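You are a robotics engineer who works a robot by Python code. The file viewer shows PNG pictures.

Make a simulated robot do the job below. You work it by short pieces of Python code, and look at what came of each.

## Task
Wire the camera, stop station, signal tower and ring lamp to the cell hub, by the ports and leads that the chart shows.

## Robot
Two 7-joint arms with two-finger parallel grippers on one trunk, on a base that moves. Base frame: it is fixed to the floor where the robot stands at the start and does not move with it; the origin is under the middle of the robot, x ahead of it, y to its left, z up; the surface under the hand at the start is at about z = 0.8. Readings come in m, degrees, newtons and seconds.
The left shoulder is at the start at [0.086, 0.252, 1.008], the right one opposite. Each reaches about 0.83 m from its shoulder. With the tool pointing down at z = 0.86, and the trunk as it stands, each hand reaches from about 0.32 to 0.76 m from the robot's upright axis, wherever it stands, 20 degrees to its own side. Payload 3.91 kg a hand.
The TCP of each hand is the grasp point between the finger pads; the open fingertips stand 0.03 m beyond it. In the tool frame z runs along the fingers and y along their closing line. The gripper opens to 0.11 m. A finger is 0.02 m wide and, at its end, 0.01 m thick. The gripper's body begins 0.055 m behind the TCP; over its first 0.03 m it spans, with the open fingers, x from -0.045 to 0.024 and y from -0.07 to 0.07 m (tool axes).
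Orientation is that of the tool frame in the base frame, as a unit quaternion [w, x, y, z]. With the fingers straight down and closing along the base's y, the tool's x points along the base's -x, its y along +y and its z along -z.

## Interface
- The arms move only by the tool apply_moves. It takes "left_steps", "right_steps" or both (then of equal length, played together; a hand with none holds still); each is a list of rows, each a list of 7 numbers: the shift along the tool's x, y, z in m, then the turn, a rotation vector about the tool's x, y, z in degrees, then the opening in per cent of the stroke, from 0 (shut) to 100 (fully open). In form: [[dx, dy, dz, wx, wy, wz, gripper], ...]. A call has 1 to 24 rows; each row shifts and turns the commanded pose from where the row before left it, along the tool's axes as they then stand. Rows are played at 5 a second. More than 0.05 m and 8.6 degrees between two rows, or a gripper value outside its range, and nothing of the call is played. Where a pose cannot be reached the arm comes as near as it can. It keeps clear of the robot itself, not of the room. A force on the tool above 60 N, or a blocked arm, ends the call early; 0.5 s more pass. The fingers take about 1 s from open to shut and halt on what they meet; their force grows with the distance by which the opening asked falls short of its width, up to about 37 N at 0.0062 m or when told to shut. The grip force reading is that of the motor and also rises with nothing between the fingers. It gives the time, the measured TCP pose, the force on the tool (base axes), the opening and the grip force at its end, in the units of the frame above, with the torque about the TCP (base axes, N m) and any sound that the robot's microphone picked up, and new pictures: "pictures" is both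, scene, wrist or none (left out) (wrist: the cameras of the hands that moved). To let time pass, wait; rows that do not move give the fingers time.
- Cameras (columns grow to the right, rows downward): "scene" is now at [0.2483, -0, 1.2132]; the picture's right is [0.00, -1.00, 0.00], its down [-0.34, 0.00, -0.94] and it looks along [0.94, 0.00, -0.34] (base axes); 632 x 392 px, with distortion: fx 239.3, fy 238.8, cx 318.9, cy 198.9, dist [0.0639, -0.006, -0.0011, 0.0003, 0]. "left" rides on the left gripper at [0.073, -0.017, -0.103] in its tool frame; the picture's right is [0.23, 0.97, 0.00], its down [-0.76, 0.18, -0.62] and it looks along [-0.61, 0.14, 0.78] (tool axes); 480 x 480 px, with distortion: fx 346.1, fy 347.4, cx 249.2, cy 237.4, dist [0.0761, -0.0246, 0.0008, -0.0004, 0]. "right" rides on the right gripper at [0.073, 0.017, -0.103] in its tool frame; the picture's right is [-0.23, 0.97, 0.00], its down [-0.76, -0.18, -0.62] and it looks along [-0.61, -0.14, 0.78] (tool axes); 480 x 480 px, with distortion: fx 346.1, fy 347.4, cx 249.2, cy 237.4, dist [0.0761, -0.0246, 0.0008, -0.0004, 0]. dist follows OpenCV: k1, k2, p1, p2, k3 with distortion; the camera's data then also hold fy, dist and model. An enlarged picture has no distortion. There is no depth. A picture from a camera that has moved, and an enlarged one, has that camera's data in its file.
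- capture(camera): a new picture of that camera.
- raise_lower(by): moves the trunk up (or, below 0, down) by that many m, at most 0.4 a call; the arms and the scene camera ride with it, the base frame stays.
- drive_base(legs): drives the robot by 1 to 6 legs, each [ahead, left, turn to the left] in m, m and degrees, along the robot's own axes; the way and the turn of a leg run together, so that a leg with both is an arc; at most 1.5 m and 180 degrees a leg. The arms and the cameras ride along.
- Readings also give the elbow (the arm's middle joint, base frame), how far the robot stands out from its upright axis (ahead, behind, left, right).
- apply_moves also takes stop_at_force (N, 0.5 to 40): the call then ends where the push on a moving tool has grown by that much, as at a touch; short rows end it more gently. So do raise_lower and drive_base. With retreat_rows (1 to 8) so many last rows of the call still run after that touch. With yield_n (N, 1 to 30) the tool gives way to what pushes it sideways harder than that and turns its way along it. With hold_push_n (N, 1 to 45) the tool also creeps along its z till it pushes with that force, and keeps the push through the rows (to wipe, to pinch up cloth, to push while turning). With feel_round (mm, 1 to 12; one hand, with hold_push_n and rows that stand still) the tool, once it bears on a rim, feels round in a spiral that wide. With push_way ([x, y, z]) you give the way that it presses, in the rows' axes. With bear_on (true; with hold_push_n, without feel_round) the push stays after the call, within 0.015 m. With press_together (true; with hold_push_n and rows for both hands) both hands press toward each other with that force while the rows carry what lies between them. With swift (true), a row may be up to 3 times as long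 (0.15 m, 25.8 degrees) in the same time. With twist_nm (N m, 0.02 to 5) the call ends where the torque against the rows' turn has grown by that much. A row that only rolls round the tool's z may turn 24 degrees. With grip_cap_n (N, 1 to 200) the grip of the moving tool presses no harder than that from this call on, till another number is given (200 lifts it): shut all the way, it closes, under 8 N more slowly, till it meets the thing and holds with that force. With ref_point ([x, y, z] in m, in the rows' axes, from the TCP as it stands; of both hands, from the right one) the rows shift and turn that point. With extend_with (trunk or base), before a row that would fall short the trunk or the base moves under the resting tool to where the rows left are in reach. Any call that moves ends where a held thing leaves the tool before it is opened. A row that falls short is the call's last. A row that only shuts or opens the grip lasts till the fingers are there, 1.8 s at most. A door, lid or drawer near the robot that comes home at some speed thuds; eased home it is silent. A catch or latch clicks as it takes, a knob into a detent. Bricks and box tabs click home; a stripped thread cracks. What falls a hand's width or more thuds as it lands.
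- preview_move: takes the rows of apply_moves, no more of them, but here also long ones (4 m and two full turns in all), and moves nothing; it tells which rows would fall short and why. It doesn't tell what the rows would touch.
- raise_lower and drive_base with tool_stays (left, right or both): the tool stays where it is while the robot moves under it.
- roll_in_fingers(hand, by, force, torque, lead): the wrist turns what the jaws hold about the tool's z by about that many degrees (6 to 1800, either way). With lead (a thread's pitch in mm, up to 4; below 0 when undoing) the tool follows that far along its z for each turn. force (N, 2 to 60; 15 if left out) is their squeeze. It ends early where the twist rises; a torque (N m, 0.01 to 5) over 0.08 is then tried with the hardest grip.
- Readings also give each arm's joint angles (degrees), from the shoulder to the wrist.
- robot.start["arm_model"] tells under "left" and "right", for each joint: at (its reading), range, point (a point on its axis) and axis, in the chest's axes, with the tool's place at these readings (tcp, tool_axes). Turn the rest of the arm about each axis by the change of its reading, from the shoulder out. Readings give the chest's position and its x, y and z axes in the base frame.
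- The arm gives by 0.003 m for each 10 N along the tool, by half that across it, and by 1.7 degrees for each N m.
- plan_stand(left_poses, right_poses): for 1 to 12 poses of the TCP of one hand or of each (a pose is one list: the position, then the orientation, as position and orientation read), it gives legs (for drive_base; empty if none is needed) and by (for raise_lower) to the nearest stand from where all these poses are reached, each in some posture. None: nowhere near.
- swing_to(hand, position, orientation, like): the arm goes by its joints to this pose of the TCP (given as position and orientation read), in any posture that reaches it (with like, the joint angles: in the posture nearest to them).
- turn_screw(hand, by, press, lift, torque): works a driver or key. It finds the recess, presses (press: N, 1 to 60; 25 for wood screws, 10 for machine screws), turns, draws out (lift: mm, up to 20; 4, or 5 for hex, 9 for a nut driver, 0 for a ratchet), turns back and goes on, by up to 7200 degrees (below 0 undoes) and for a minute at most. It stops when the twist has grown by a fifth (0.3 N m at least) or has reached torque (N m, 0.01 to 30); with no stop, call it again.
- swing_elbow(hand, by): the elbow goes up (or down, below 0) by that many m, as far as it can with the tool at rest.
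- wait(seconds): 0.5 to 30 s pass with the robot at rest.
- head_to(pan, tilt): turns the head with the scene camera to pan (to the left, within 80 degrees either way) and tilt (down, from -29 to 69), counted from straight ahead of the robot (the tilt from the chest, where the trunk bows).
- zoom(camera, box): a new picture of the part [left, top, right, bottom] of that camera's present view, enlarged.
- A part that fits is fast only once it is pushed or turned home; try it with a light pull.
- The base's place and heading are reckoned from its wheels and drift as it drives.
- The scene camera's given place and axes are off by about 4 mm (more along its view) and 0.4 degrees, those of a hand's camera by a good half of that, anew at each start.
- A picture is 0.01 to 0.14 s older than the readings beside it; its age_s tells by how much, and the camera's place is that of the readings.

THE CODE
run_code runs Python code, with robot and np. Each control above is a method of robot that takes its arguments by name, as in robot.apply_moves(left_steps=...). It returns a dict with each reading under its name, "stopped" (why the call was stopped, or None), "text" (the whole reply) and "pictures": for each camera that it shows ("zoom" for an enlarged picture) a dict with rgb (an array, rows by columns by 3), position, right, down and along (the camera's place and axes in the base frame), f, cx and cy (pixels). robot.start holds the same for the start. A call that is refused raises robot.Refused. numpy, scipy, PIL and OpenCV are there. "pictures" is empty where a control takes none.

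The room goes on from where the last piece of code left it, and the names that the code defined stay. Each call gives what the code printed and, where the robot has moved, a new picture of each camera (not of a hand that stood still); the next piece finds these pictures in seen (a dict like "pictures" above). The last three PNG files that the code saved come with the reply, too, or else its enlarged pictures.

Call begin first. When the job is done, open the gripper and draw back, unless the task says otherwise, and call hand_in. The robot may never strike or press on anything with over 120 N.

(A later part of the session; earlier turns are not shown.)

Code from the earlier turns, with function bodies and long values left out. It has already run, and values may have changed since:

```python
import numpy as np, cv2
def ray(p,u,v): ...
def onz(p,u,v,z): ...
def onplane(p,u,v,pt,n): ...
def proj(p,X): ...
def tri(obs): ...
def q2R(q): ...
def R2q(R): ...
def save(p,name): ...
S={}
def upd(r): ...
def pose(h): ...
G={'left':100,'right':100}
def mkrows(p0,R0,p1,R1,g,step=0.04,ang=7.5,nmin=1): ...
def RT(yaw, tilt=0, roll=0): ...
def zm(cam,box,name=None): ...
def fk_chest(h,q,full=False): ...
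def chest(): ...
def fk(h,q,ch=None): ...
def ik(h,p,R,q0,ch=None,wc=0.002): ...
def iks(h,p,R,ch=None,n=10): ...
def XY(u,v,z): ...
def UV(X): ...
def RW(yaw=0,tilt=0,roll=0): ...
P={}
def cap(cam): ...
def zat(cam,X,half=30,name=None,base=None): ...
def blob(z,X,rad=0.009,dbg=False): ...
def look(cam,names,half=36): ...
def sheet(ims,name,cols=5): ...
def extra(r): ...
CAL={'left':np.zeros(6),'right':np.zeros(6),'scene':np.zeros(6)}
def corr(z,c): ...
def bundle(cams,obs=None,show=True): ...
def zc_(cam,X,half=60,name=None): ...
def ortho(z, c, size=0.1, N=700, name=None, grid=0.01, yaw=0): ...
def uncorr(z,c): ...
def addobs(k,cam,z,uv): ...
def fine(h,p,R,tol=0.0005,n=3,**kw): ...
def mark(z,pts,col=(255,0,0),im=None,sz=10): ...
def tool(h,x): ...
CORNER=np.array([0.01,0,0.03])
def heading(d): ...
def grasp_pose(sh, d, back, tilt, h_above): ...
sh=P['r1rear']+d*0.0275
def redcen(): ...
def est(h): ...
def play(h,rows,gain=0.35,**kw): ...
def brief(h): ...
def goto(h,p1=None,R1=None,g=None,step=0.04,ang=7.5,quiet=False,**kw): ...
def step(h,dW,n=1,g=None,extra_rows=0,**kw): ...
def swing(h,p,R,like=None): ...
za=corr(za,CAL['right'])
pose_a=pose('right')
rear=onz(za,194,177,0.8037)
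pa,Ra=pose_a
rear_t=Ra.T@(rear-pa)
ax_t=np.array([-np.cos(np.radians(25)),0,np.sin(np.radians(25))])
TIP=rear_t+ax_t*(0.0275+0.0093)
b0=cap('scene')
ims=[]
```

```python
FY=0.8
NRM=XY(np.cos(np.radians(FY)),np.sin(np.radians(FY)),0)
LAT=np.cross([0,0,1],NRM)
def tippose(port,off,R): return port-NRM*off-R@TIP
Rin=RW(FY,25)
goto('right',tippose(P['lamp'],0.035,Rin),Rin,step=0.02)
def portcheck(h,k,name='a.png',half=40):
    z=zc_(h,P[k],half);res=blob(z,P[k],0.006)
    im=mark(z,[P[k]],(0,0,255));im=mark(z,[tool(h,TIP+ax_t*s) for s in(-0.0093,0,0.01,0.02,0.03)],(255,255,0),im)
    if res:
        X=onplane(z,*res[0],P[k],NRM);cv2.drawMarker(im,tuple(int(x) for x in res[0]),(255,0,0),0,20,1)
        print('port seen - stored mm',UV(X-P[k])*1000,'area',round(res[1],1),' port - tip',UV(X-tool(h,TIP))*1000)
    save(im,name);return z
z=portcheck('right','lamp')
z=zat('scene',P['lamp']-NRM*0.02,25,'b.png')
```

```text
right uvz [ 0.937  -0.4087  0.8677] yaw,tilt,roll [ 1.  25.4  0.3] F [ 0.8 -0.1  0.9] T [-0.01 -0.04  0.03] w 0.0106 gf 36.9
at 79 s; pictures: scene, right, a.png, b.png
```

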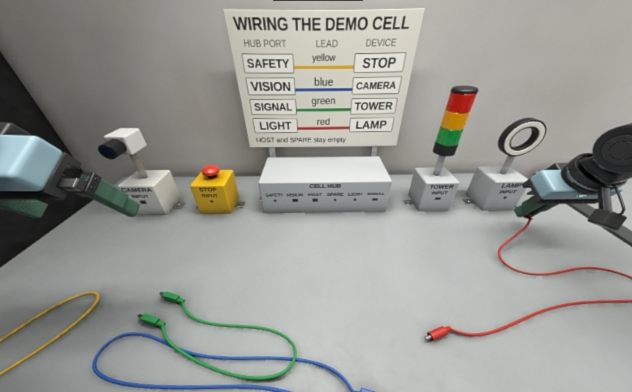

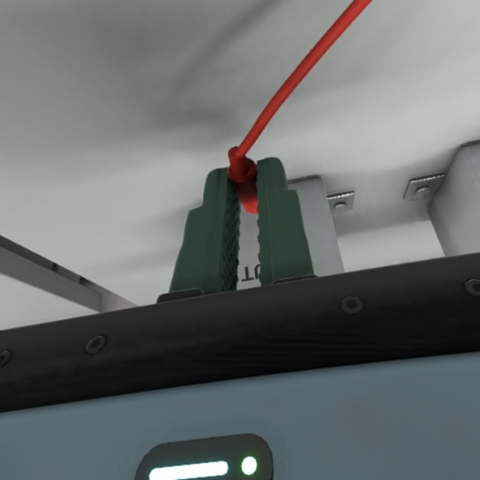

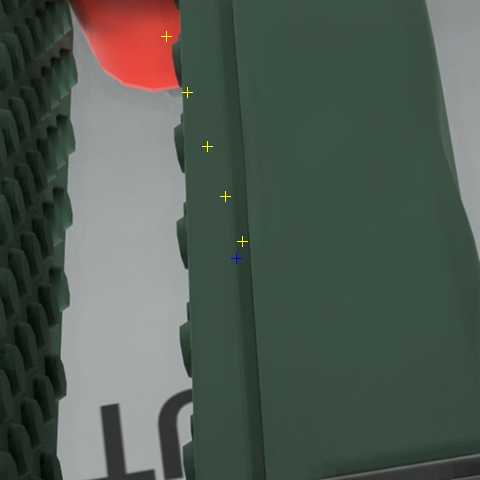

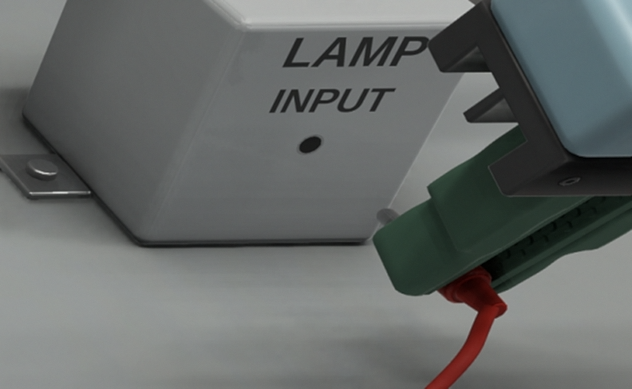

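```python
def tiprel(h,k,e=False):
    p,R=est(h) if e else pose(h);X=p+R@TIP-P[k]
    return np.array([X@NRM,X@LAT,X[2]])*1000
def push(h,dist,n,F,extra_rows=0):
    p0,R0=est(h);d=R0.T@NRM*dist/n
    r=play(h,[list(d)+[0,0,0,G[h]]]*n+[[0,0,0,0,0,0,G[h]]]*extra_rows,**({'stop_at_force':F} if F else {}));return r
def rep(h,k): print('tip rel (in,left,up) mm',tiprel(h,k).round(1),'F',UV(S[h+'_force']).round(1),'T',UV(S[h+'_wrist_torque']).round(2),'w',S[h+'_width'])
goto('right',tippose(P['lamp'],0.015,Rin),Rin,step=0.01);rep('right','lamp')
goto('right',tippose(P['lamp'],0.007,Rin),Rin,step=0.01);rep('right','lamp')
z=zat('scene',P['lamp']-NRM*0.01,16,'a.png')
r=push('right',0.014,20,4);rep('right','lamp')
z=zat('scene',P['lamp']-NRM*0.01,16,'b.png')
```

```text
right uvz [ 0.9563 -0.4073  0.8675] yaw,tilt,roll [ 0.9 24.9 -0.2] F [-0.5  0.  -0.8] T [-0.02  0.   -0.01] w 0.0106 gf 36.7 
tip rel (in,left,up) mm [-15.    1.9  -0.5] F [-0.5  0.  -0.8] T [-0.02  0.   -0.01] w 0.0106
right uvz [ 0.9656 -0.4088  0.8677] yaw,tilt,roll [ 1.  24.7  0.1] F [-0.2  0.  -0.5] T [-0.01 -0.04 -0.01] w 0.0106 gf 37.2 
tip rel (in,left,up) mm [-5.8  0.5 -0.4] F [-0.2  0.  -0.5] T [-0.01 -0.04 -0.01] w 0.0106
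  !! stopped in row 15 (right hand): the force on the tool changed by as much as was asked; the commanded pose now lies on the row's line, as far along as the tool got
tip rel (in,left,up) mm [ 2.6 -0.5 -1.2] F [ 1.2 -0.6 -0.1] T [-0.02 -0.03 -0.02] w 0.0105
at 83 s; pictures: scene, right, a.png, b.png
```

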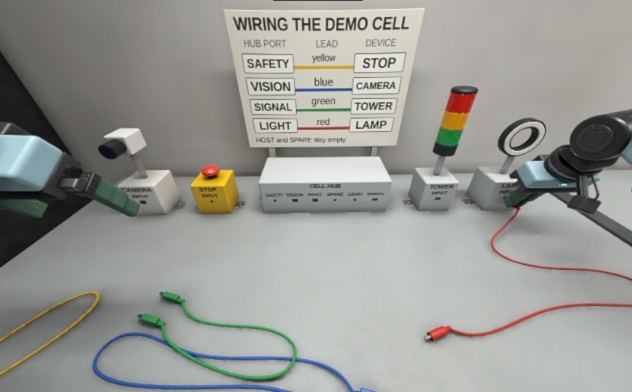

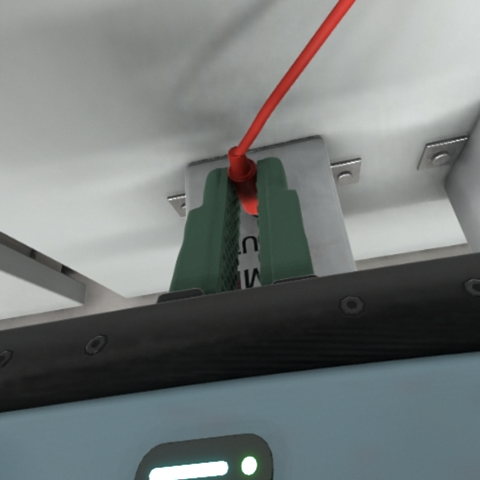

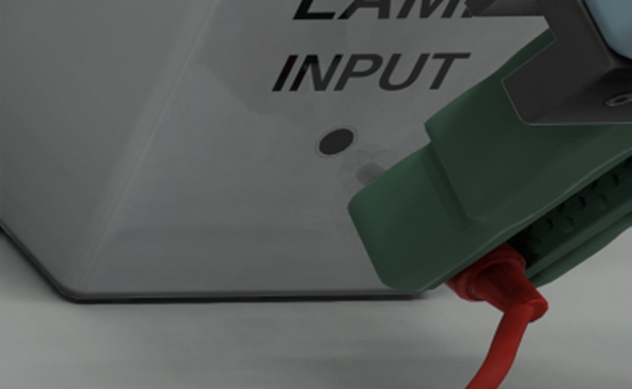

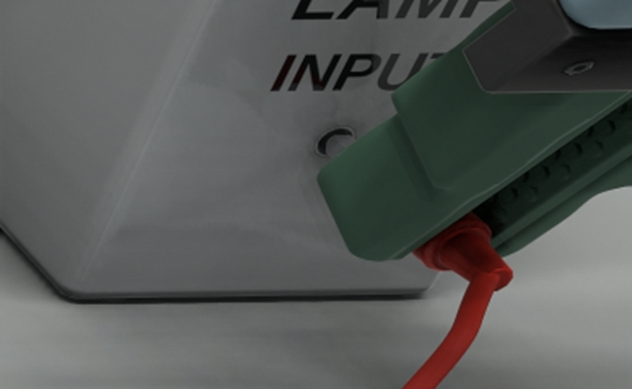

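```python
step('right',[-0.0007,0,0.001],extra_rows=2);rep('right','lamp')
z=zat('scene',P['lamp']-NRM*0.01,16,'a.png')
r=push('right',0.009,14,8);rep('right','lamp')
z=zat('scene',P['lamp']-NRM*0.01,16,'b.png')
```

```text
right uvz [ 0.9724 -0.4103  0.8689] yaw,tilt,roll [ 1.  24.8  0. ] F [-0.3  1.4  0.5] T [0.02 0.01 0.  ] w 0.0105 gf 36.8 
tip rel (in,left,up) mm [ 1.  -1.2  0.9] F [-0.3  1.4  0.5] T [0.02 0.01 0.  ] w 0.0105
  !! stopped in row 14 (right hand): the force on the tool changed by as much as was asked; the commanded pose now lies on the row's line, as far along as the tool got
tip rel (in,left,up) mm [ 6.9 -0.3 -0.1] F [-1.9  0.3 -1.2] T [0.   0.09 0.02] w 0.0105
at 88 s; pictures: scene, right, a.png, b.png
```

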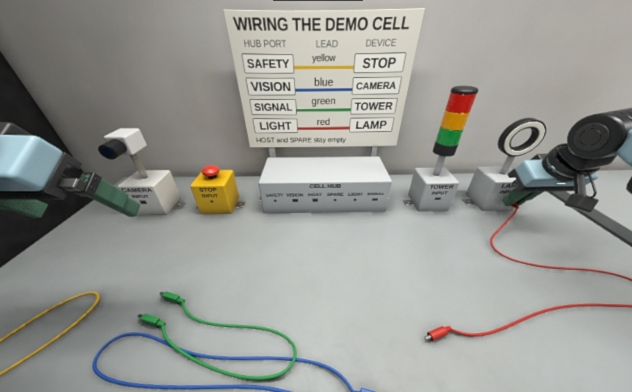

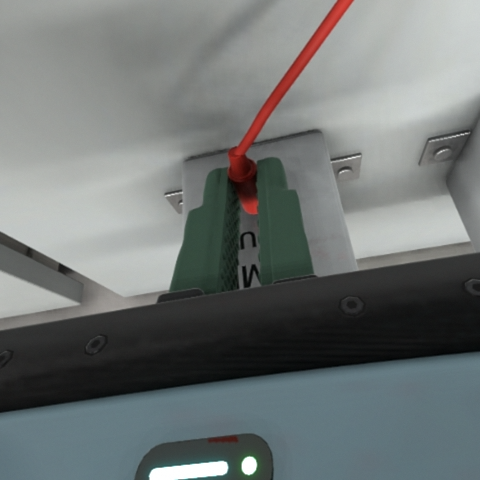

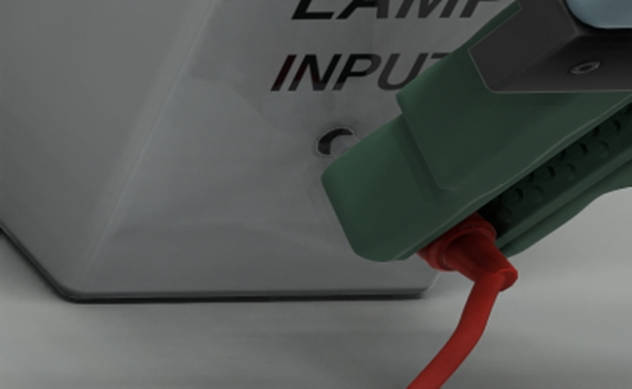

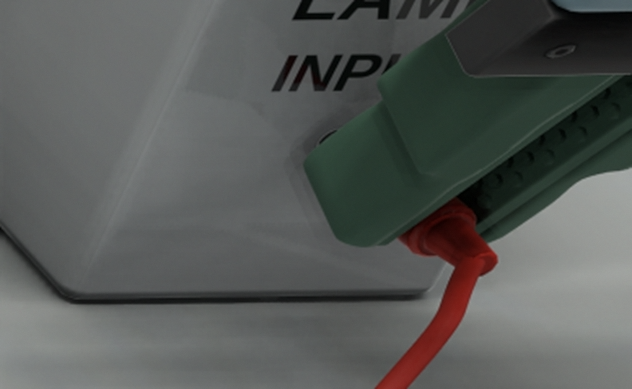

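```python
def seat(h,k,Fmax=20,n=12,d=0.001):
    for i in range(n):
        r=push(h,d,1,None,extra_rows=2);rep(h,k)
        if -np.dot(S[h+'_force'],NRM)>Fmax or r['stopped']: break
seat('right','lamp',18)
z=zat('scene',P['lamp']-NRM*0.01,16,'b.png')
z=zm('right',[210,160,290,240],'a.png')
```

```text
tip rel (in,left,up) mm [ 6.8 -0.3 -0.2] F [-3.6 -0.1 -1. ] T [ 0.01  0.09 -0.01] w 0.0105
tip rel (in,left,up) mm [ 6.9 -0.4 -0.3] F [-5.7 -0.4 -0.2] T [-0.02  0.17 -0.02] w 0.0105
tip rel (in,left,up) mm [ 6.9 -0.4 -0.2] F [-9.1  0.3 -0.3] T [0.02 0.2  0.  ] w 0.0105
tip rel (in,left,up) mm [ 7.1 -0.3 -0.2] F [-10.    1.6   0.4] T [0.01 0.26 0.05] w 0.0105
tip rel (in,left,up) mm [ 8.4 -0.5 -0.9] F [-11.2   0.9   0.3] T [0.04 0.28 0.04] w 0.0105
tip rel (in,left,up) mm [10.1 -1.2 -1. ] F [-8.9  0.5 -0.4] T [0.03 0.24 0.  ] w 0.0105
tip rel (in,left,up) mm [ 9.6 -1.3  0.4] F [-8.7  0.3  0.6] T [ 0.    0.19 -0.01] w 0.0105
  !! heard: snap
tip rel (in,left,up) mm [12.2 -0.  -0.9] F [-8.5 -0.1 -0.6] T [0.02 0.23 0.01] w 0.0105
tip rel (in,left,up) mm [12.  -0.2 -0.2] F [-13.3   1.1  -1.8] T [0.02 0.32 0.05] w 0.0105
tip rel (in,left,up) mm [12.1 -0.3 -0.1] F [-13.1   1.4  -1.8] T [0.07 0.33 0.03] w 0.0105
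tip rel (in,left,up) mm [12.  -0.1 -0.3] F [-16.3   1.7  -2.3] T [0.08 0.36 0.03] w 0.0105
tip rel (in,left,up) mm [12.  -0.1 -0.3] F [-18.3   2.3  -0.4] T [0.05 0.41 0.05] w 0.0105
at 96 s; pictures: scene, right, b.png, a.png
```

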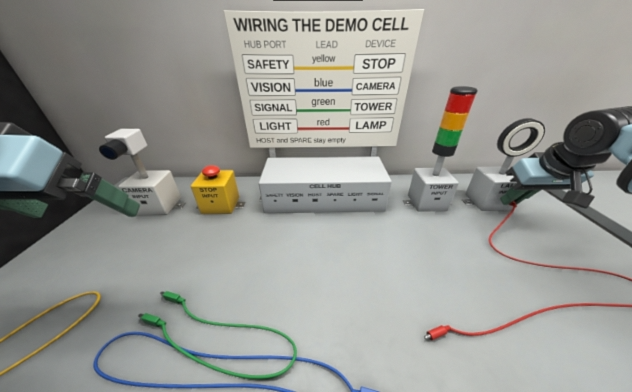

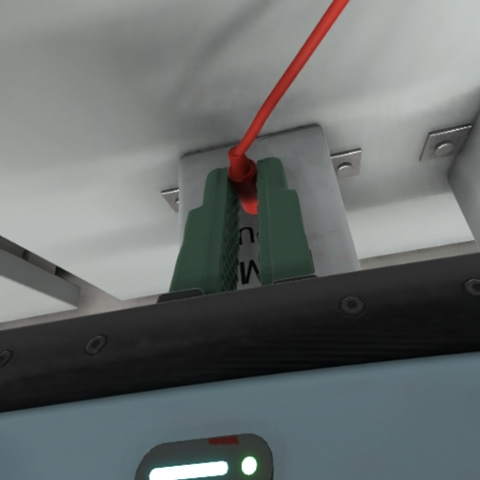

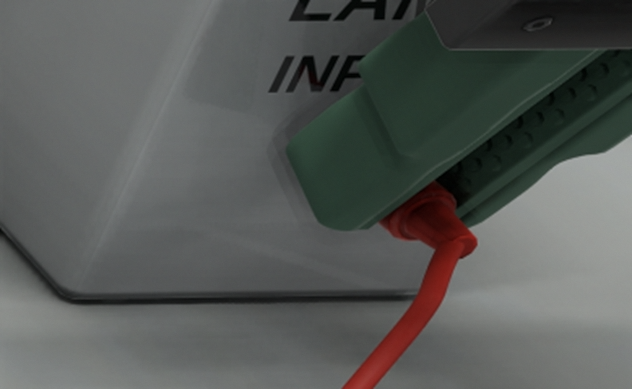

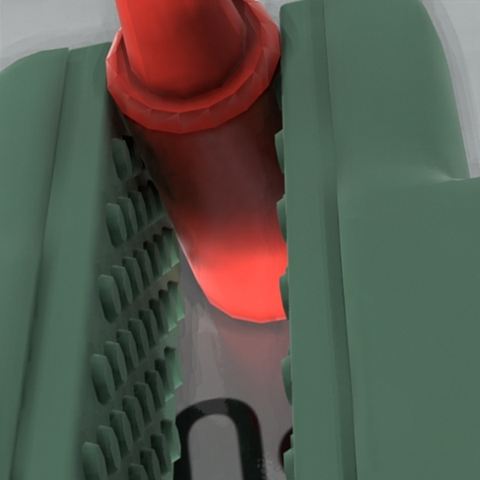

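```python
def ease(h,k,Fpull=2.5,n=16):
    for i in range(n):
        f=np.dot(S[h+'_force'],NRM)
        if f>Fpull: break
        r=push(h,-(0.002 if f<-8 else 0.0008),1,None,extra_rows=2);rep(h,k)
        if r['stopped']: break
ease('right','lamp')
```

```text
tip rel (in,left,up) mm [12.  -0.2 -0.3] F [-14.2   1.5  -0.3] T [0.06 0.31 0.02] w 0.0105
tip rel (in,left,up) mm [12.  -0.2 -0.3] F [-8.6  0.5 -0.8] T [-0.01  0.24 -0.03] w 0.0105
tip rel (in,left,up) mm [12.  -0.3 -0.2] F [-6.  -0.2 -0.7] T [0.   0.17 0.03] w 0.0105
tip rel (in,left,up) mm [12.1 -0.3 -0.2] F [-3.5  0.7 -2.1] T [-0.    0.12 -0.04] w 0.0105
tip rel (in,left,up) mm [12.  -0.3 -0.1] F [-1.   0.7 -2.3] T [-0.01  0.12  0.  ] w 0.0105
tip rel (in,left,up) mm [12.2 -0.3 -0. ] F [ 2.5 -0.  -2.3] T [-0.03 -0.01 -0.01] w 0.0105
tip rel (in,left,up) mm [12.1 -0.2 -0.1] F [ 4.8 -1.  -3.3] T [-0.01 -0.01 -0.03] w 0.0105
at 101 s; pictures: scene
```

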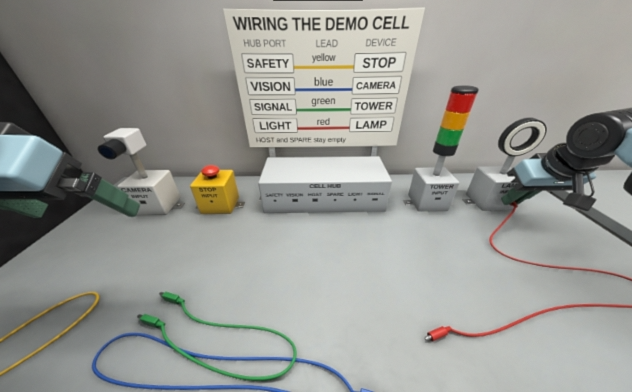

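```python
def release(h,k,gopen=26):
    for i in range(3):
        F=UV(S[h+'_force'])
        if np.abs(F).max()<1.3: break
        step(h,np.clip(F*np.array([0.00033,0.00025,0.00025]),-0.002,0.002),extra_rows=2)
    step(h,[0,0,0],g=gopen,extra_rows=2)
    step(h,[-0.015,0,0.03],n=3)
release('right','lamp')
step('right',[-0.04,0,0.01],n=2,g=60)
z=zat('scene',P['lamp']-NRM*0.01,16,'b.png')
z=zat('right',P['lamp']-NRM*0.015,50,'a.png')
```

```text
right uvz [ 0.9833 -0.4094  0.8677] yaw,tilt,roll [ 0.9 25.   0.4] F [ 0.1  0.4 -0.8] T [ 0.04 -0.   -0.04] w 0.0105 gf 37.3 
right uvz [ 0.9833 -0.4094  0.8677] yaw,tilt,roll [ 0.9 25.   0.4] F [-0.4 -0.8  0.3] T [-0.   -0.02  0.  ] w 0.0285 gf 0.0 
right uvz [ 0.9678 -0.4098  0.8957] yaw,tilt,roll [ 0.9 25.   0.4] F [0.2 0.2 0.1] T [0.01 0.01 0.01] w 0.0285 gf 0.0 
right uvz [ 0.9292 -0.4092  0.9069] yaw,tilt,roll [ 0.9 25.1  0.3] F [-0.5 -0.5  0.1] T [0.   0.04 0.02] w 0.0656 gf 0.0
at 104 s; pictures: scene, right, b.png, a.png
```

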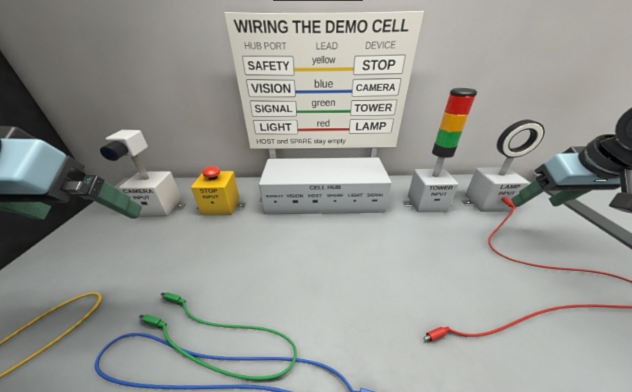

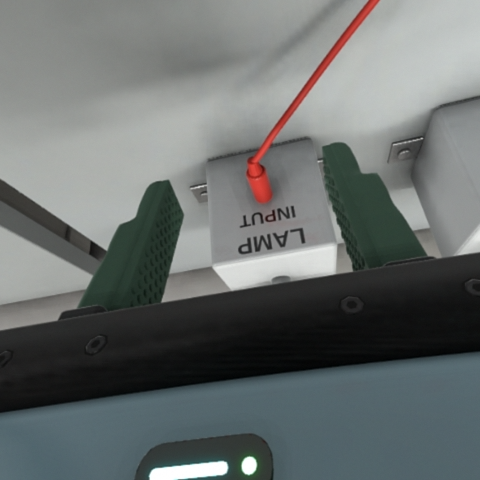

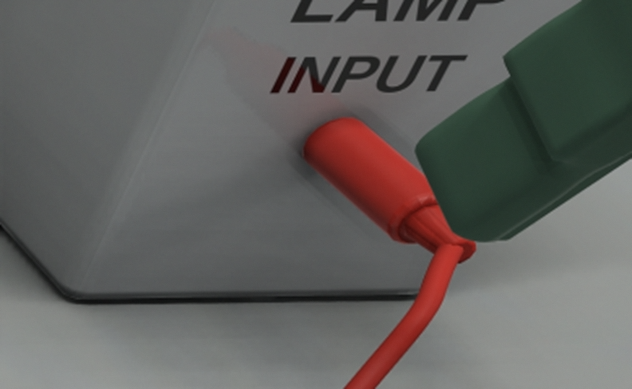

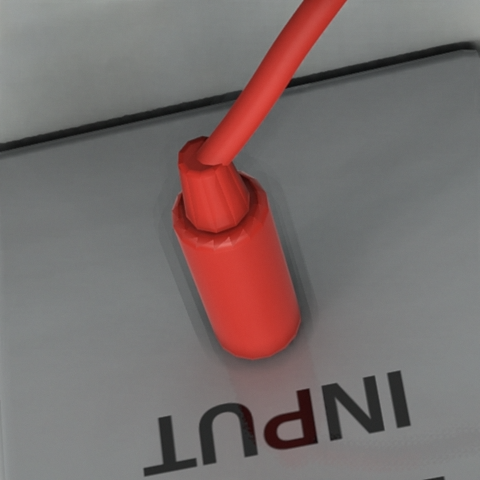

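```python
goto('right',XY(0.80,-0.28,0.92),RW(55,20))
d=P['r2tip']-P['r2rear'];d[2]=0;d/=np.linalg.norm(d)
z5=zc_('right',P['r2rear']+d*0.015,50)
p,R=grasp_pose(P['r2rear']+d*0.0275,d,0.0225,25,0.03)
goto('right',p,R,g=26)
z6=zc_('right',P['r2rear']+d*0.015,60)
save(np.hstack([mark(z5,[P['r2tip'],P['r2rear']],(0,0,255)),mark(z6,[P['r2tip'],P['r2rear']],(0,0,255))]),'a.png')
```

```text
right uvz [ 0.8    -0.2782  0.9192] yaw,tilt,roll [54.9 19.6 -0.2] F [-0.3 -0.1  0.3] T [-0.02  0.    0.01] w 0.0656 gf 0.1 
right uvz [ 0.7039 -0.1423  0.8579] yaw,tilt,roll [110.7  25.1  -0. ] F [-0.   0.3 -0.1] T [ 0.01  0.01 -0.01] w 0.0285 gf 0.0
at 108 s; pictures: scene, right, a.png
```

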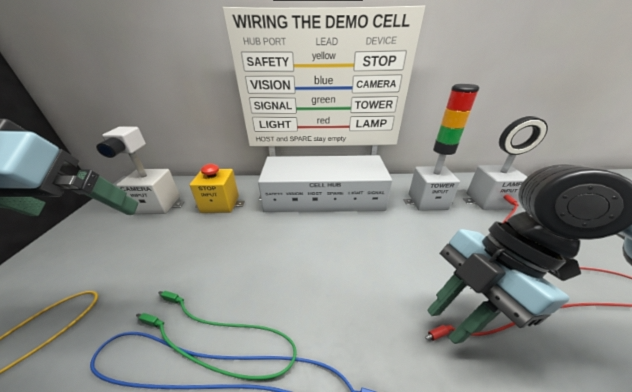

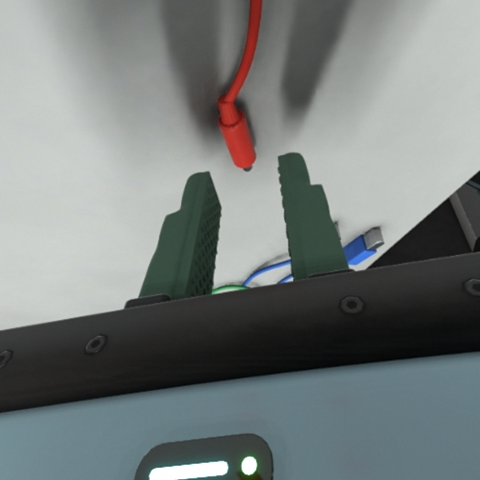

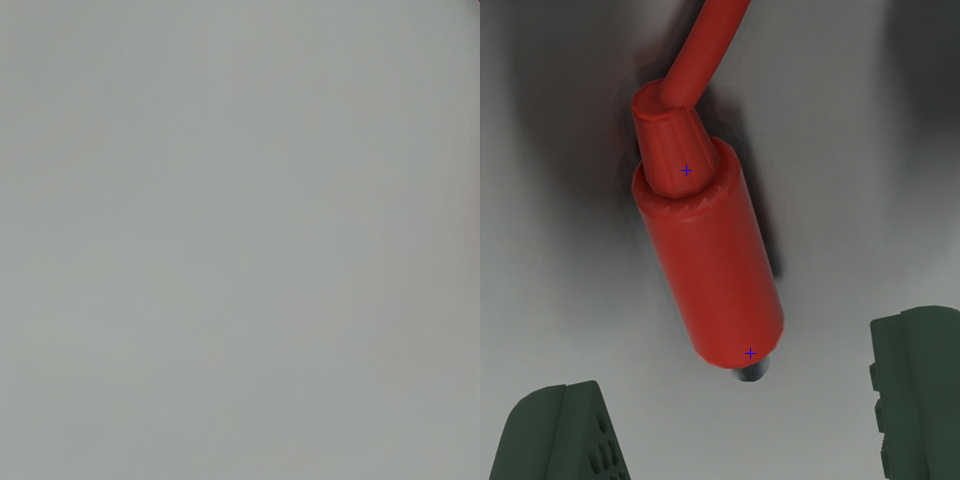

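```python
def touchgrip(h,sh,d,back,tilt,wmid,rise=0.0006):
    p,R=grasp_pose(sh,d,back,tilt,0.008)
    goto(h,p,R,step=0.015)
    r=step(h,[0,0,-0.010],n=12,stop_at_force=2.5)
    print('corner',UV(tool(h,CORNER)))
    if not r['stopped'] or tool(h,CORNER)[2]>0.8035: print('UNEXPECTED');return False
    step(h,[0,0,rise],extra_rows=1)
    step(h,[0,0,0],g=wmid,extra_rows=1)
    step(h,[0,0,0],g=0,extra_rows=3)
    return True
sh=P['r2rear']+d*0.0275
ok=touchgrip('right',sh,d,0.0225,25,14)
za=corr(zm('right',[210,140,290,220],'a.png'),CAL['right']);pose_a=pose('right')
z=zat('scene',sh,22,'b.png')
```

```text
right uvz [ 0.704  -0.1415  0.8376] yaw,tilt,roll [110.6  25.1   0.1] F [ 0.1  0.6 -0.4] T [ 0.03 -0.01 -0.02] w 0.0285 gf 0.1 
  !! stopped in row 10 (right hand): the force on the tool changed by as much as was asked; the commanded pose now lies on the row's line, as far along as the tool got
right uvz [ 0.7067 -0.1414  0.8323] yaw,tilt,roll [110.5  25.1   0. ] F [1.1 0.6 0. ] T [0.   0.02 0.  ] w 0.0285 gf 0.1 stopped in row 10 (right hand): the force on the tool changed by as much as was asked; the commanded pose now lies on the row's line, as far along as the tool got
corner [ 0.7054 -0.138   0.8009]
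right uvz [ 0.7067 -0.1414  0.8323] yaw,tilt,roll [110.5  25.1   0. ] F [0.  0.8 0. ] T [-0.01  0.03  0.  ] w 0.0285 gf 0.0 
right uvz [ 0.7067 -0.1414  0.8323] yaw,tilt,roll [110.5  25.1   0. ] F [-0.1 -0.1 -0.5] T [ 0.02  0.02 -0.01] w 0.0155 gf 0.0 
right uvz [ 0.7067 -0.1414  0.8323] yaw,tilt,roll [110.5  25.1   0. ] F [ 0.3 -0.3 -0.3] T [-0.    0.01 -0.01] w 0.0108 gf 36.7
at 114 s; pictures: scene, right, a.png, b.png
```

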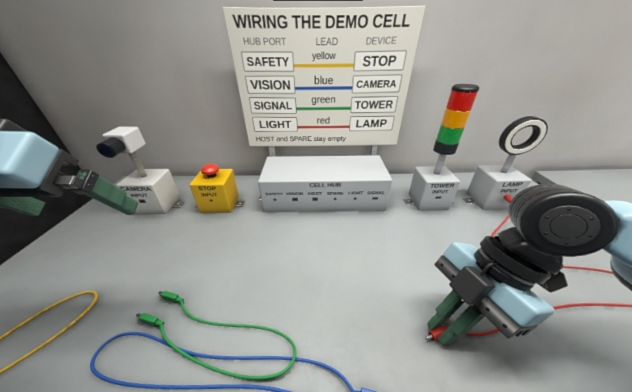

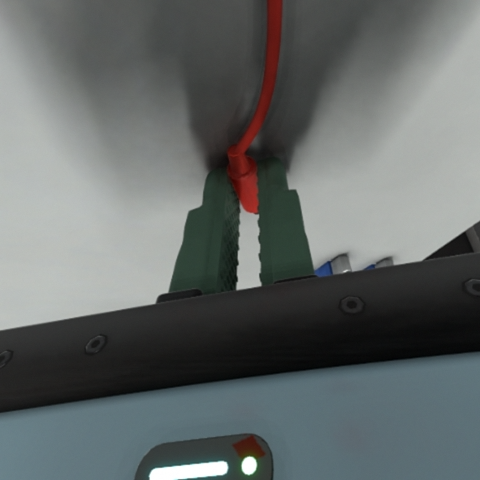

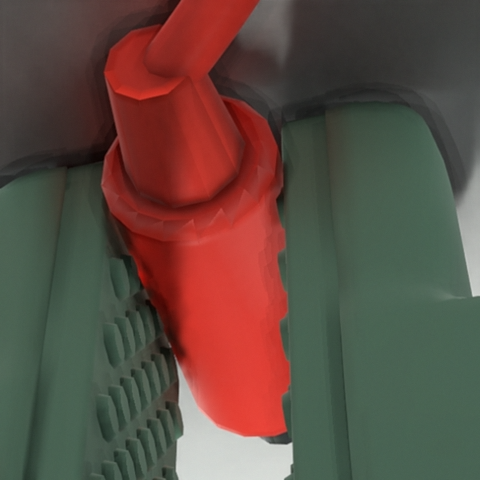

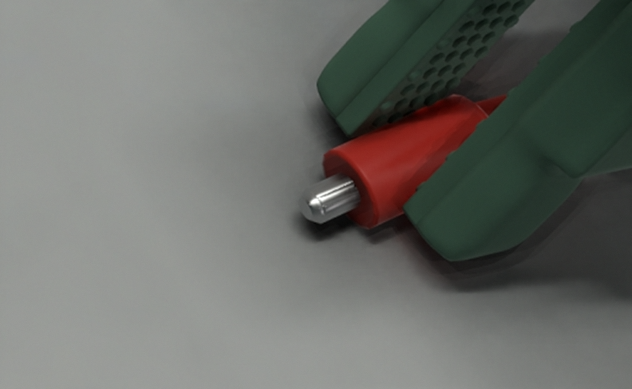

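```python
TIP0=TIP-ax_t*0.0027   # true-ish tip of the first grip
TIP=TIP0-ax_t*0.0009
step('right',[0,0,0.04],n=3)
goto('right',XY(0.80,-0.08,0.885),RW(55,25),step=0.025,ang=6)
goto('right',XY(0.90,-0.045,0.88),Rin,step=0.025,ang=6)
goto('right',tippose(P['light'],0.03,Rin),Rin,step=0.02);rep('right','light')
goto('right',tippose(P['light'],0.015,Rin),Rin,step=0.01);rep('right','light')
goto('right',tippose(P['light'],0.006,Rin),Rin,step=0.01);rep('right','light')
z=zat('scene',P['light']-NRM*0.01,20,'b.png')
z=portcheck('right','light',half=80)
```

```text
right uvz [ 0.7062 -0.1414  0.8721] yaw,tilt,roll [110.5  25.1   0. ] F [-0.3  0.6  0.7] T [ 0.06 -0.01  0.01] w 0.0108 gf 36.9 
right uvz [ 0.8008 -0.0794  0.8846] yaw,tilt,roll [55.  24.8 -0. ] F [-0.9 -0.2 -0.2] T [-0.01  0.02  0.02] w 0.0108 gf 37.5 
right uvz [ 0.8985 -0.0449  0.8797] yaw,tilt,roll [ 0.8 25.3 -0.1] F [-0.4  0.2  0.5] T [ 0.02 -0.02 -0.02] w 0.0109 gf 37.0 
right uvz [ 0.9409 -0.0455  0.8701] yaw,tilt,roll [ 0.9 25.3 -0. ] F [-0.5  0.  -0.3] T [-0.02 -0.01  0.01] w 0.0109 gf 37.4 
tip rel (in,left,up) mm [-27.9  -1.6   1.4] F [-0.5  0.  -0.3] T [-0.02 -0.01  0.01] w 0.0109
right uvz [ 0.9542 -0.0431  0.8681] yaw,tilt,roll [ 0.9 25.3 -0. ] F [-0.4 -0.5  0.3] T [ 0.01 -0.03  0.  ] w 0.0109 gf 37.1 
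tip rel (in,left,up) mm [-14.6   0.6  -0.6] F [-0.4 -0.5  0.3] T [ 0.01 -0.03  0.  ] w 0.0109
right uvz [ 0.961  -0.0439  0.869 ] yaw,tilt,roll [ 1.  24.8 -0.3] F [ 0.4 -0.2 -0.2] T [-0.02  0.02 -0.01] w 0.0108 gf 36.9 
tip rel (in,left,up) mm [-8.1 -0.3 -0. ] F [ 0.4 -0.2 -0.2] T [-0.02  0.02 -0.01] w 0.0108
at 122 s; pictures: scene, right, b.png, a.png
```

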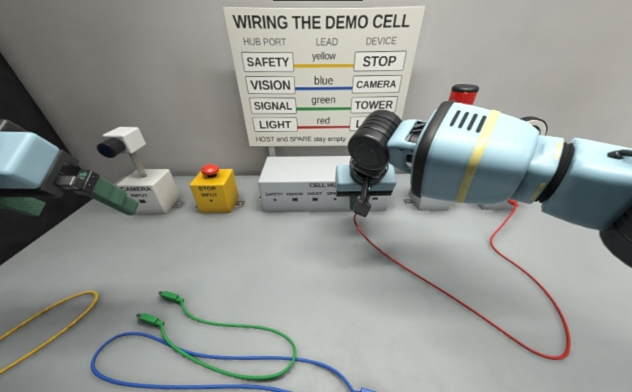

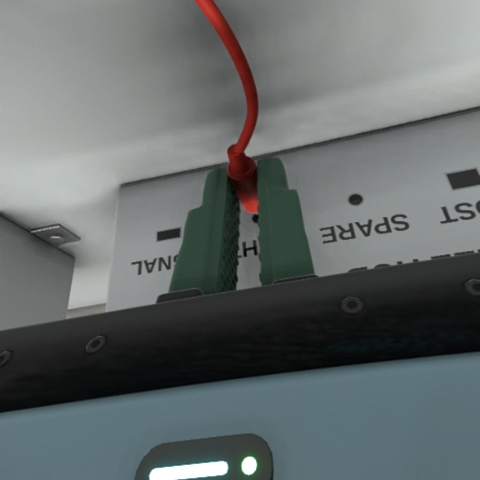

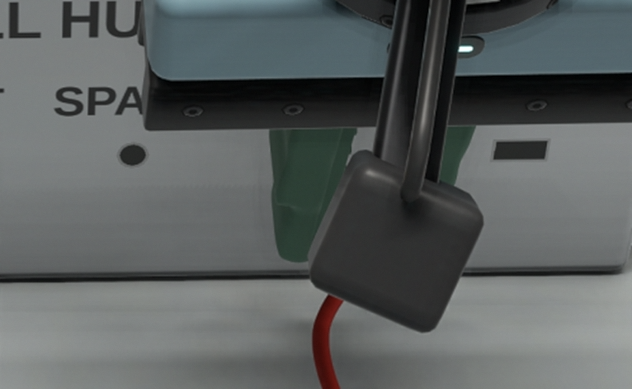

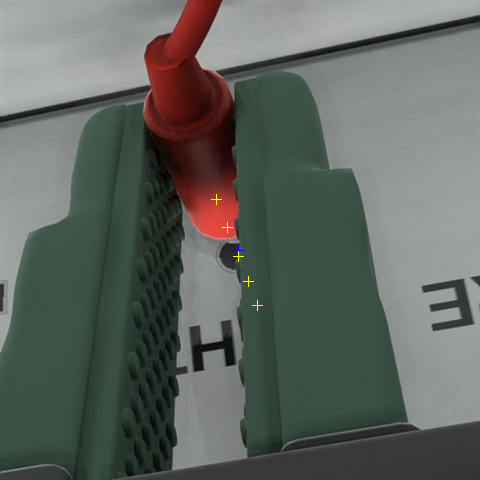

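```python
def seenerr(h,ks):
    for k in ks:
        z=zc_(h,P[k],36);res=blob(z,P[k],0.008)
        if res:
            X=onplane(z,*res[0],P[k],NRM);print(k,'seen-stored',UV(X-P[k])*1000,'area',round(res[1],1))
seenerr('right',['spare'])
step('right',[0,-0.0005,0.0003])
r=push('right',0.016,22,6);rep('right','light')
z=portcheck('right','light',half=80)
```

```text
spare seen-stored [-0.0023  0.1615  0.9426] area 34.8
right uvz [ 0.9619 -0.0453  0.8684] yaw,tilt,roll [ 1.  24.8 -0.3] F [ 0.5 -0.5 -0.2] T [ 0.    0.   -0.01] w 0.0108 gf 36.9 
  !! stopped in row 21 (right hand): the force on the tool changed by as much as was asked; the commanded pose now lies on the row's line, as far along as the tool got
tip rel (in,left,up) mm [ 5.8 -0.6 -0.3] F [ 0.2 -0.2 -2.3] T [0.03 0.07 0.  ] w 0.0108
at 127 s; pictures: scene, right, a.png
```

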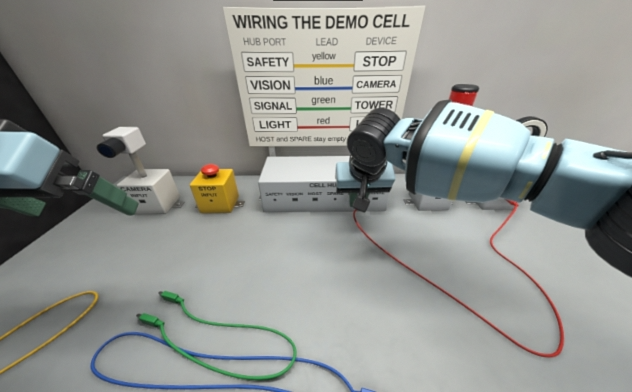

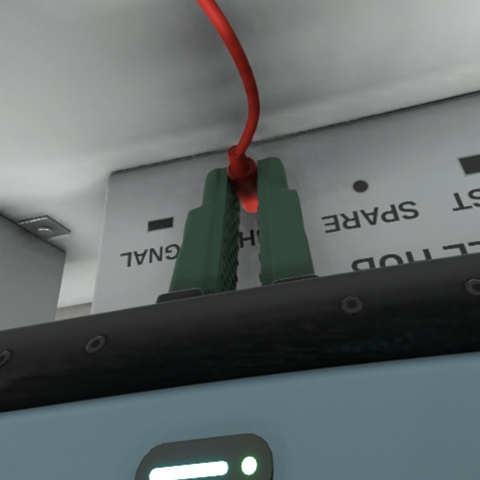

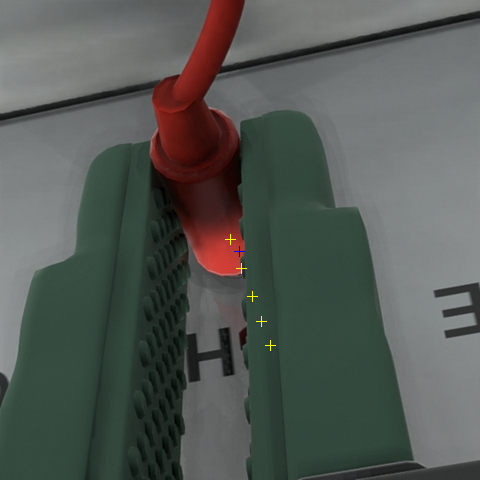

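```python
step('right',[0,0,-0.0004])
seat('right','light',17,n=14)
ease('right','light',2.0)
```

```text
right uvz [ 0.975  -0.0439  0.8689] yaw,tilt,roll [ 0.9 24.6 -0.4] F [-0.8  0.2 -3.6] T [-0.    0.12  0.01] w 0.0108 gf 37.3 
tip rel (in,left,up) mm [ 5.7 -0.5 -0.3] F [-2.8  0.4 -2.6] T [ 0.    0.16 -0.02] w 0.0108
tip rel (in,left,up) mm [ 5.8 -0.5 -0.2] F [-6.3 -1.3 -2.8] T [ 0.02  0.27 -0.03] w 0.0108
tip rel (in,left,up) mm [ 6.3 -0.4 -2.1] F [-7.5 -2.3 -3.3] T [-0.03  0.26 -0.06] w 0.0108
tip rel (in,left,up) mm [ 6.5 -0.6 -2. ] F [-8.2 -2.  -2.5] T [-0.04  0.28 -0.06] w 0.0108
tip rel (in,left,up) mm [ 6.7  0.3 -2.4] F [-9.  -2.3 -2.5] T [-0.05  0.33 -0.06] w 0.0108
tip rel (in,left,up) mm [ 8.3 -1.7 -1. ] F [-9.2 -1.9 -2.9] T [-0.04  0.29 -0.05] w 0.0108
tip rel (in,left,up) mm [ 9.7 -1.  -0.9] F [-9.2  0.4 -2.3] T [-0.03  0.33 -0.05] w 0.0108
  !! heard: snap
tip rel (in,left,up) mm [10.9 -1.7 -1.6] F [-9.  -1.3 -2.9] T [-0.04  0.31 -0.02] w 0.0108
tip rel (in,left,up) mm [11.5 -1.5 -0.7] F [-8.7 -1.2 -2.6] T [-0.01  0.33  0.  ] w 0.0108
tip rel (in,left,up) mm [11.6 -1.5 -0.7] F [-11.4  -1.4  -2.5] T [-0.04  0.32 -0.02] w 0.0108
tip rel (in,left,up) mm [11.7 -1.5 -0.6] F [-14.3  -3.8  -3.2] T [-0.05  0.39 -0.08] w 0.0108
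tip rel (in,left,up) mm [11.7 -1.4 -0.7] F [-16.8  -4.1  -2.9] T [-0.07  0.42 -0.08] w 0.0108
tip rel (in,left,up) mm [11.6 -1.3 -0.7] F [-19.3  -5.3  -2.2] T [-0.13  0.51 -0.1 ] w 0.0108
tip rel (in,left,up) mm [11.7 -1.4 -0.6] F [-14.6  -1.6  -3. ] T [-0.06  0.34 -0.07] w 0.0108
tip rel (in,left,up) mm [11.6 -1.4 -0.7] F [-8.5 -2.6 -2.7] T [-0.07  0.28 -0.08] w 0.0108
tip rel (in,left,up) mm [11.7 -1.4 -0.7] F [-6.1 -2.3 -2.6] T [-0.06  0.19 -0.05] w 0.0108
tip rel (in,left,up) mm [11.7 -1.4 -0.6] F [-3.1 -2.5 -1.3] T [-0.09  0.12 -0.09] w 0.0108
tip rel (in,left,up) mm [11.7 -1.4 -0.6] F [-1.1 -1.1 -2.3] T [-0.05  0.09 -0.09] w 0.0108
tip rel (in,left,up) mm [11.7 -1.5 -0.5] F [ 1.8 -2.  -2.4] T [-0.09  0.04 -0.08] w 0.0108
tip rel (in,left,up) mm [11.7 -1.3 -0.6] F [ 5.1 -2.7 -2.5] T [-0.07 -0.01 -0.06] w 0.0108
at 142 s; pictures: scene, right
```

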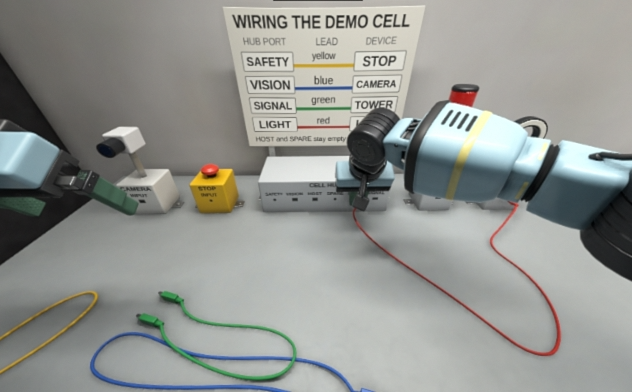

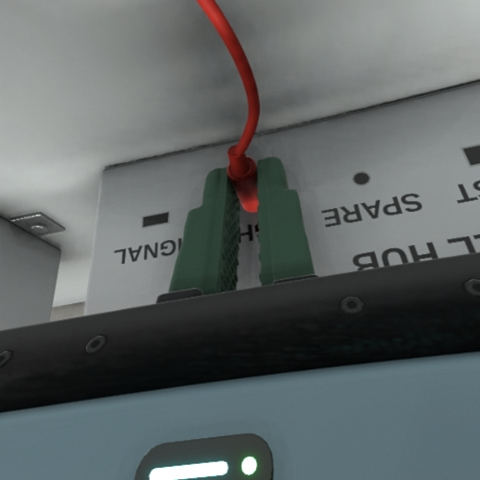

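```python
release('right','light')
step('right',[-0.03,0,0.01],n=2,g=80)
z=zat('right',P['light']-NRM*0.015,70,'a.png')
sc=cap('scene')
for nm,(t,rr) in dict(g1=((158,292),(182,299)),g2=((136,316),(160,321))).items():
    a=onz(sc,*t,0.803);b=onz(sc,*rr,0.803);print(nm,UV(a),UV(b),heading(a-b))
z=zm('scene',[120,270,220,332],'b.png')
for u,v in((0.77,0.31),(0.73,0.33)):
    print(robot.plan_stand(right_poses=[list(map(float,XY(u,v,0.83)))+R2q(RW(65,25))])['text'])
```

```text
right uvz [ 0.9807 -0.0447  0.8684] yaw,tilt,roll [ 0.7 24.8  0.1] F [ 0.2 -1.  -0.2] T [-0.02  0.03 -0.04] w 0.0108 gf 37.0 
right uvz [ 0.9807 -0.0446  0.8684] yaw,tilt,roll [ 0.7 24.8  0.1] F [-0.5 -0.1  0. ] T [ 0.01  0.01 -0.04] w 0.0286 gf 0.0 
right uvz [ 0.9644 -0.0453  0.8989] yaw,tilt,roll [ 0.7 25.   0.1] F [ 0.3  0.2 -0.2] T [-0.02 -0.03 -0.02] w 0.0286 gf 0.1 
right uvz [ 0.9338 -0.0443  0.9072] yaw,tilt,roll [ 0.7 25.1  0.1] F [ 0.3 -0.3  0. ] T [0.01 0.   0.  ] w 0.0882 gf 0.1 
g1 [0.78   0.3348 0.803 ] [0.7648 0.2863 0.803 ] 72.62602708996575
g2 [0.7372 0.3456 0.803 ] [0.7274 0.3029 0.803 ] 77.08468589561963
legs: [[0.075, 0.075, 0.0]]
by: 0.0
legs: [[0.0, 0.075, 0.0]]
by: 0.0
at 146 s; pictures: scene, right, a.png, b.png
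```

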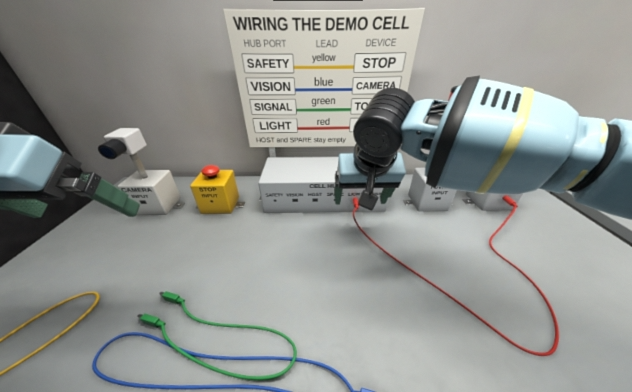

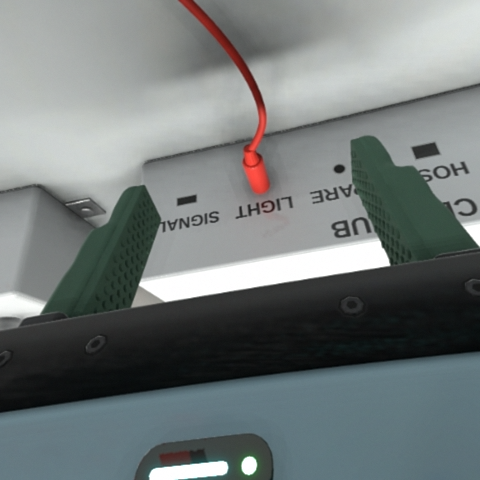

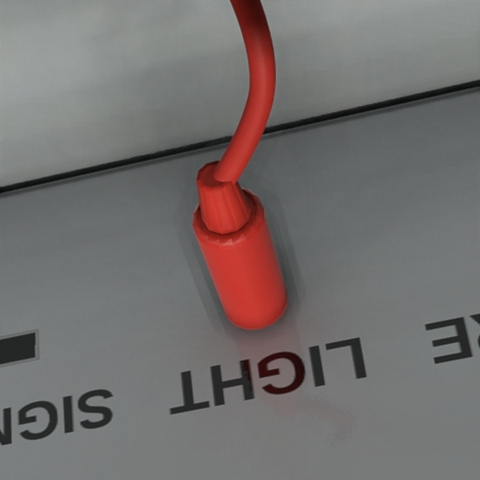

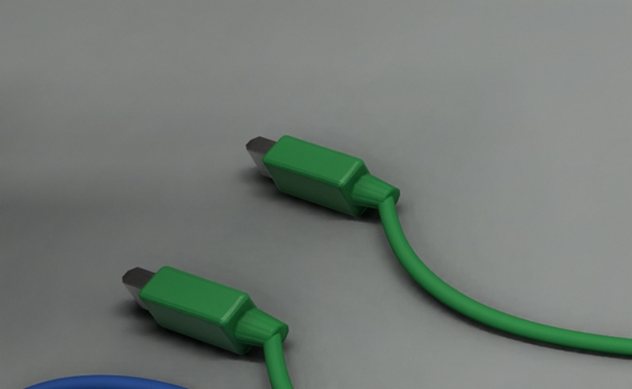

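```python
goto('right',XY(0.80,-0.28,0.99),RW(0,25),g=100)
gm=XY(0.752,0.32,0.806)
goto('left',XY(0.77,0.335,0.90),RW(-10,5))
zg1=zat('left',gm,110,'a.png')
goto('left',XY(0.765,0.34,0.87),RW(-75,25))
zg2=zat('left',gm,110,'b.png')
print(S['left_joint angles'])
```

```text
right uvz [ 0.7995 -0.2788  0.9905] yaw,tilt,roll [ 0.1 25.  -0.2] F [ 0.  -0.9 -0.4] T [ 0.01 -0.02 -0.01] w 0.1099 gf 0.0 
left uvz [0.7711 0.3333 0.8998] yaw,tilt,roll [-10.    4.8   0.1] F [-0.6 -0.5 -0.1] T [-0.02  0.    0.03] w 0.1101 gf 0.0 
left uvz [0.7653 0.3385 0.8689] yaw,tilt,roll [-75.3  25.1  -0. ] F [1.2 0.5 0.8] T [-0.01 -0.01  0.01] w 0.1101 gf 0.0 
[109.3, 68.5, -64.3, 112.4, 101.9, -80.7, -32.0]
at 151 s; pictures: scene, right, left, a.png, b.png
```

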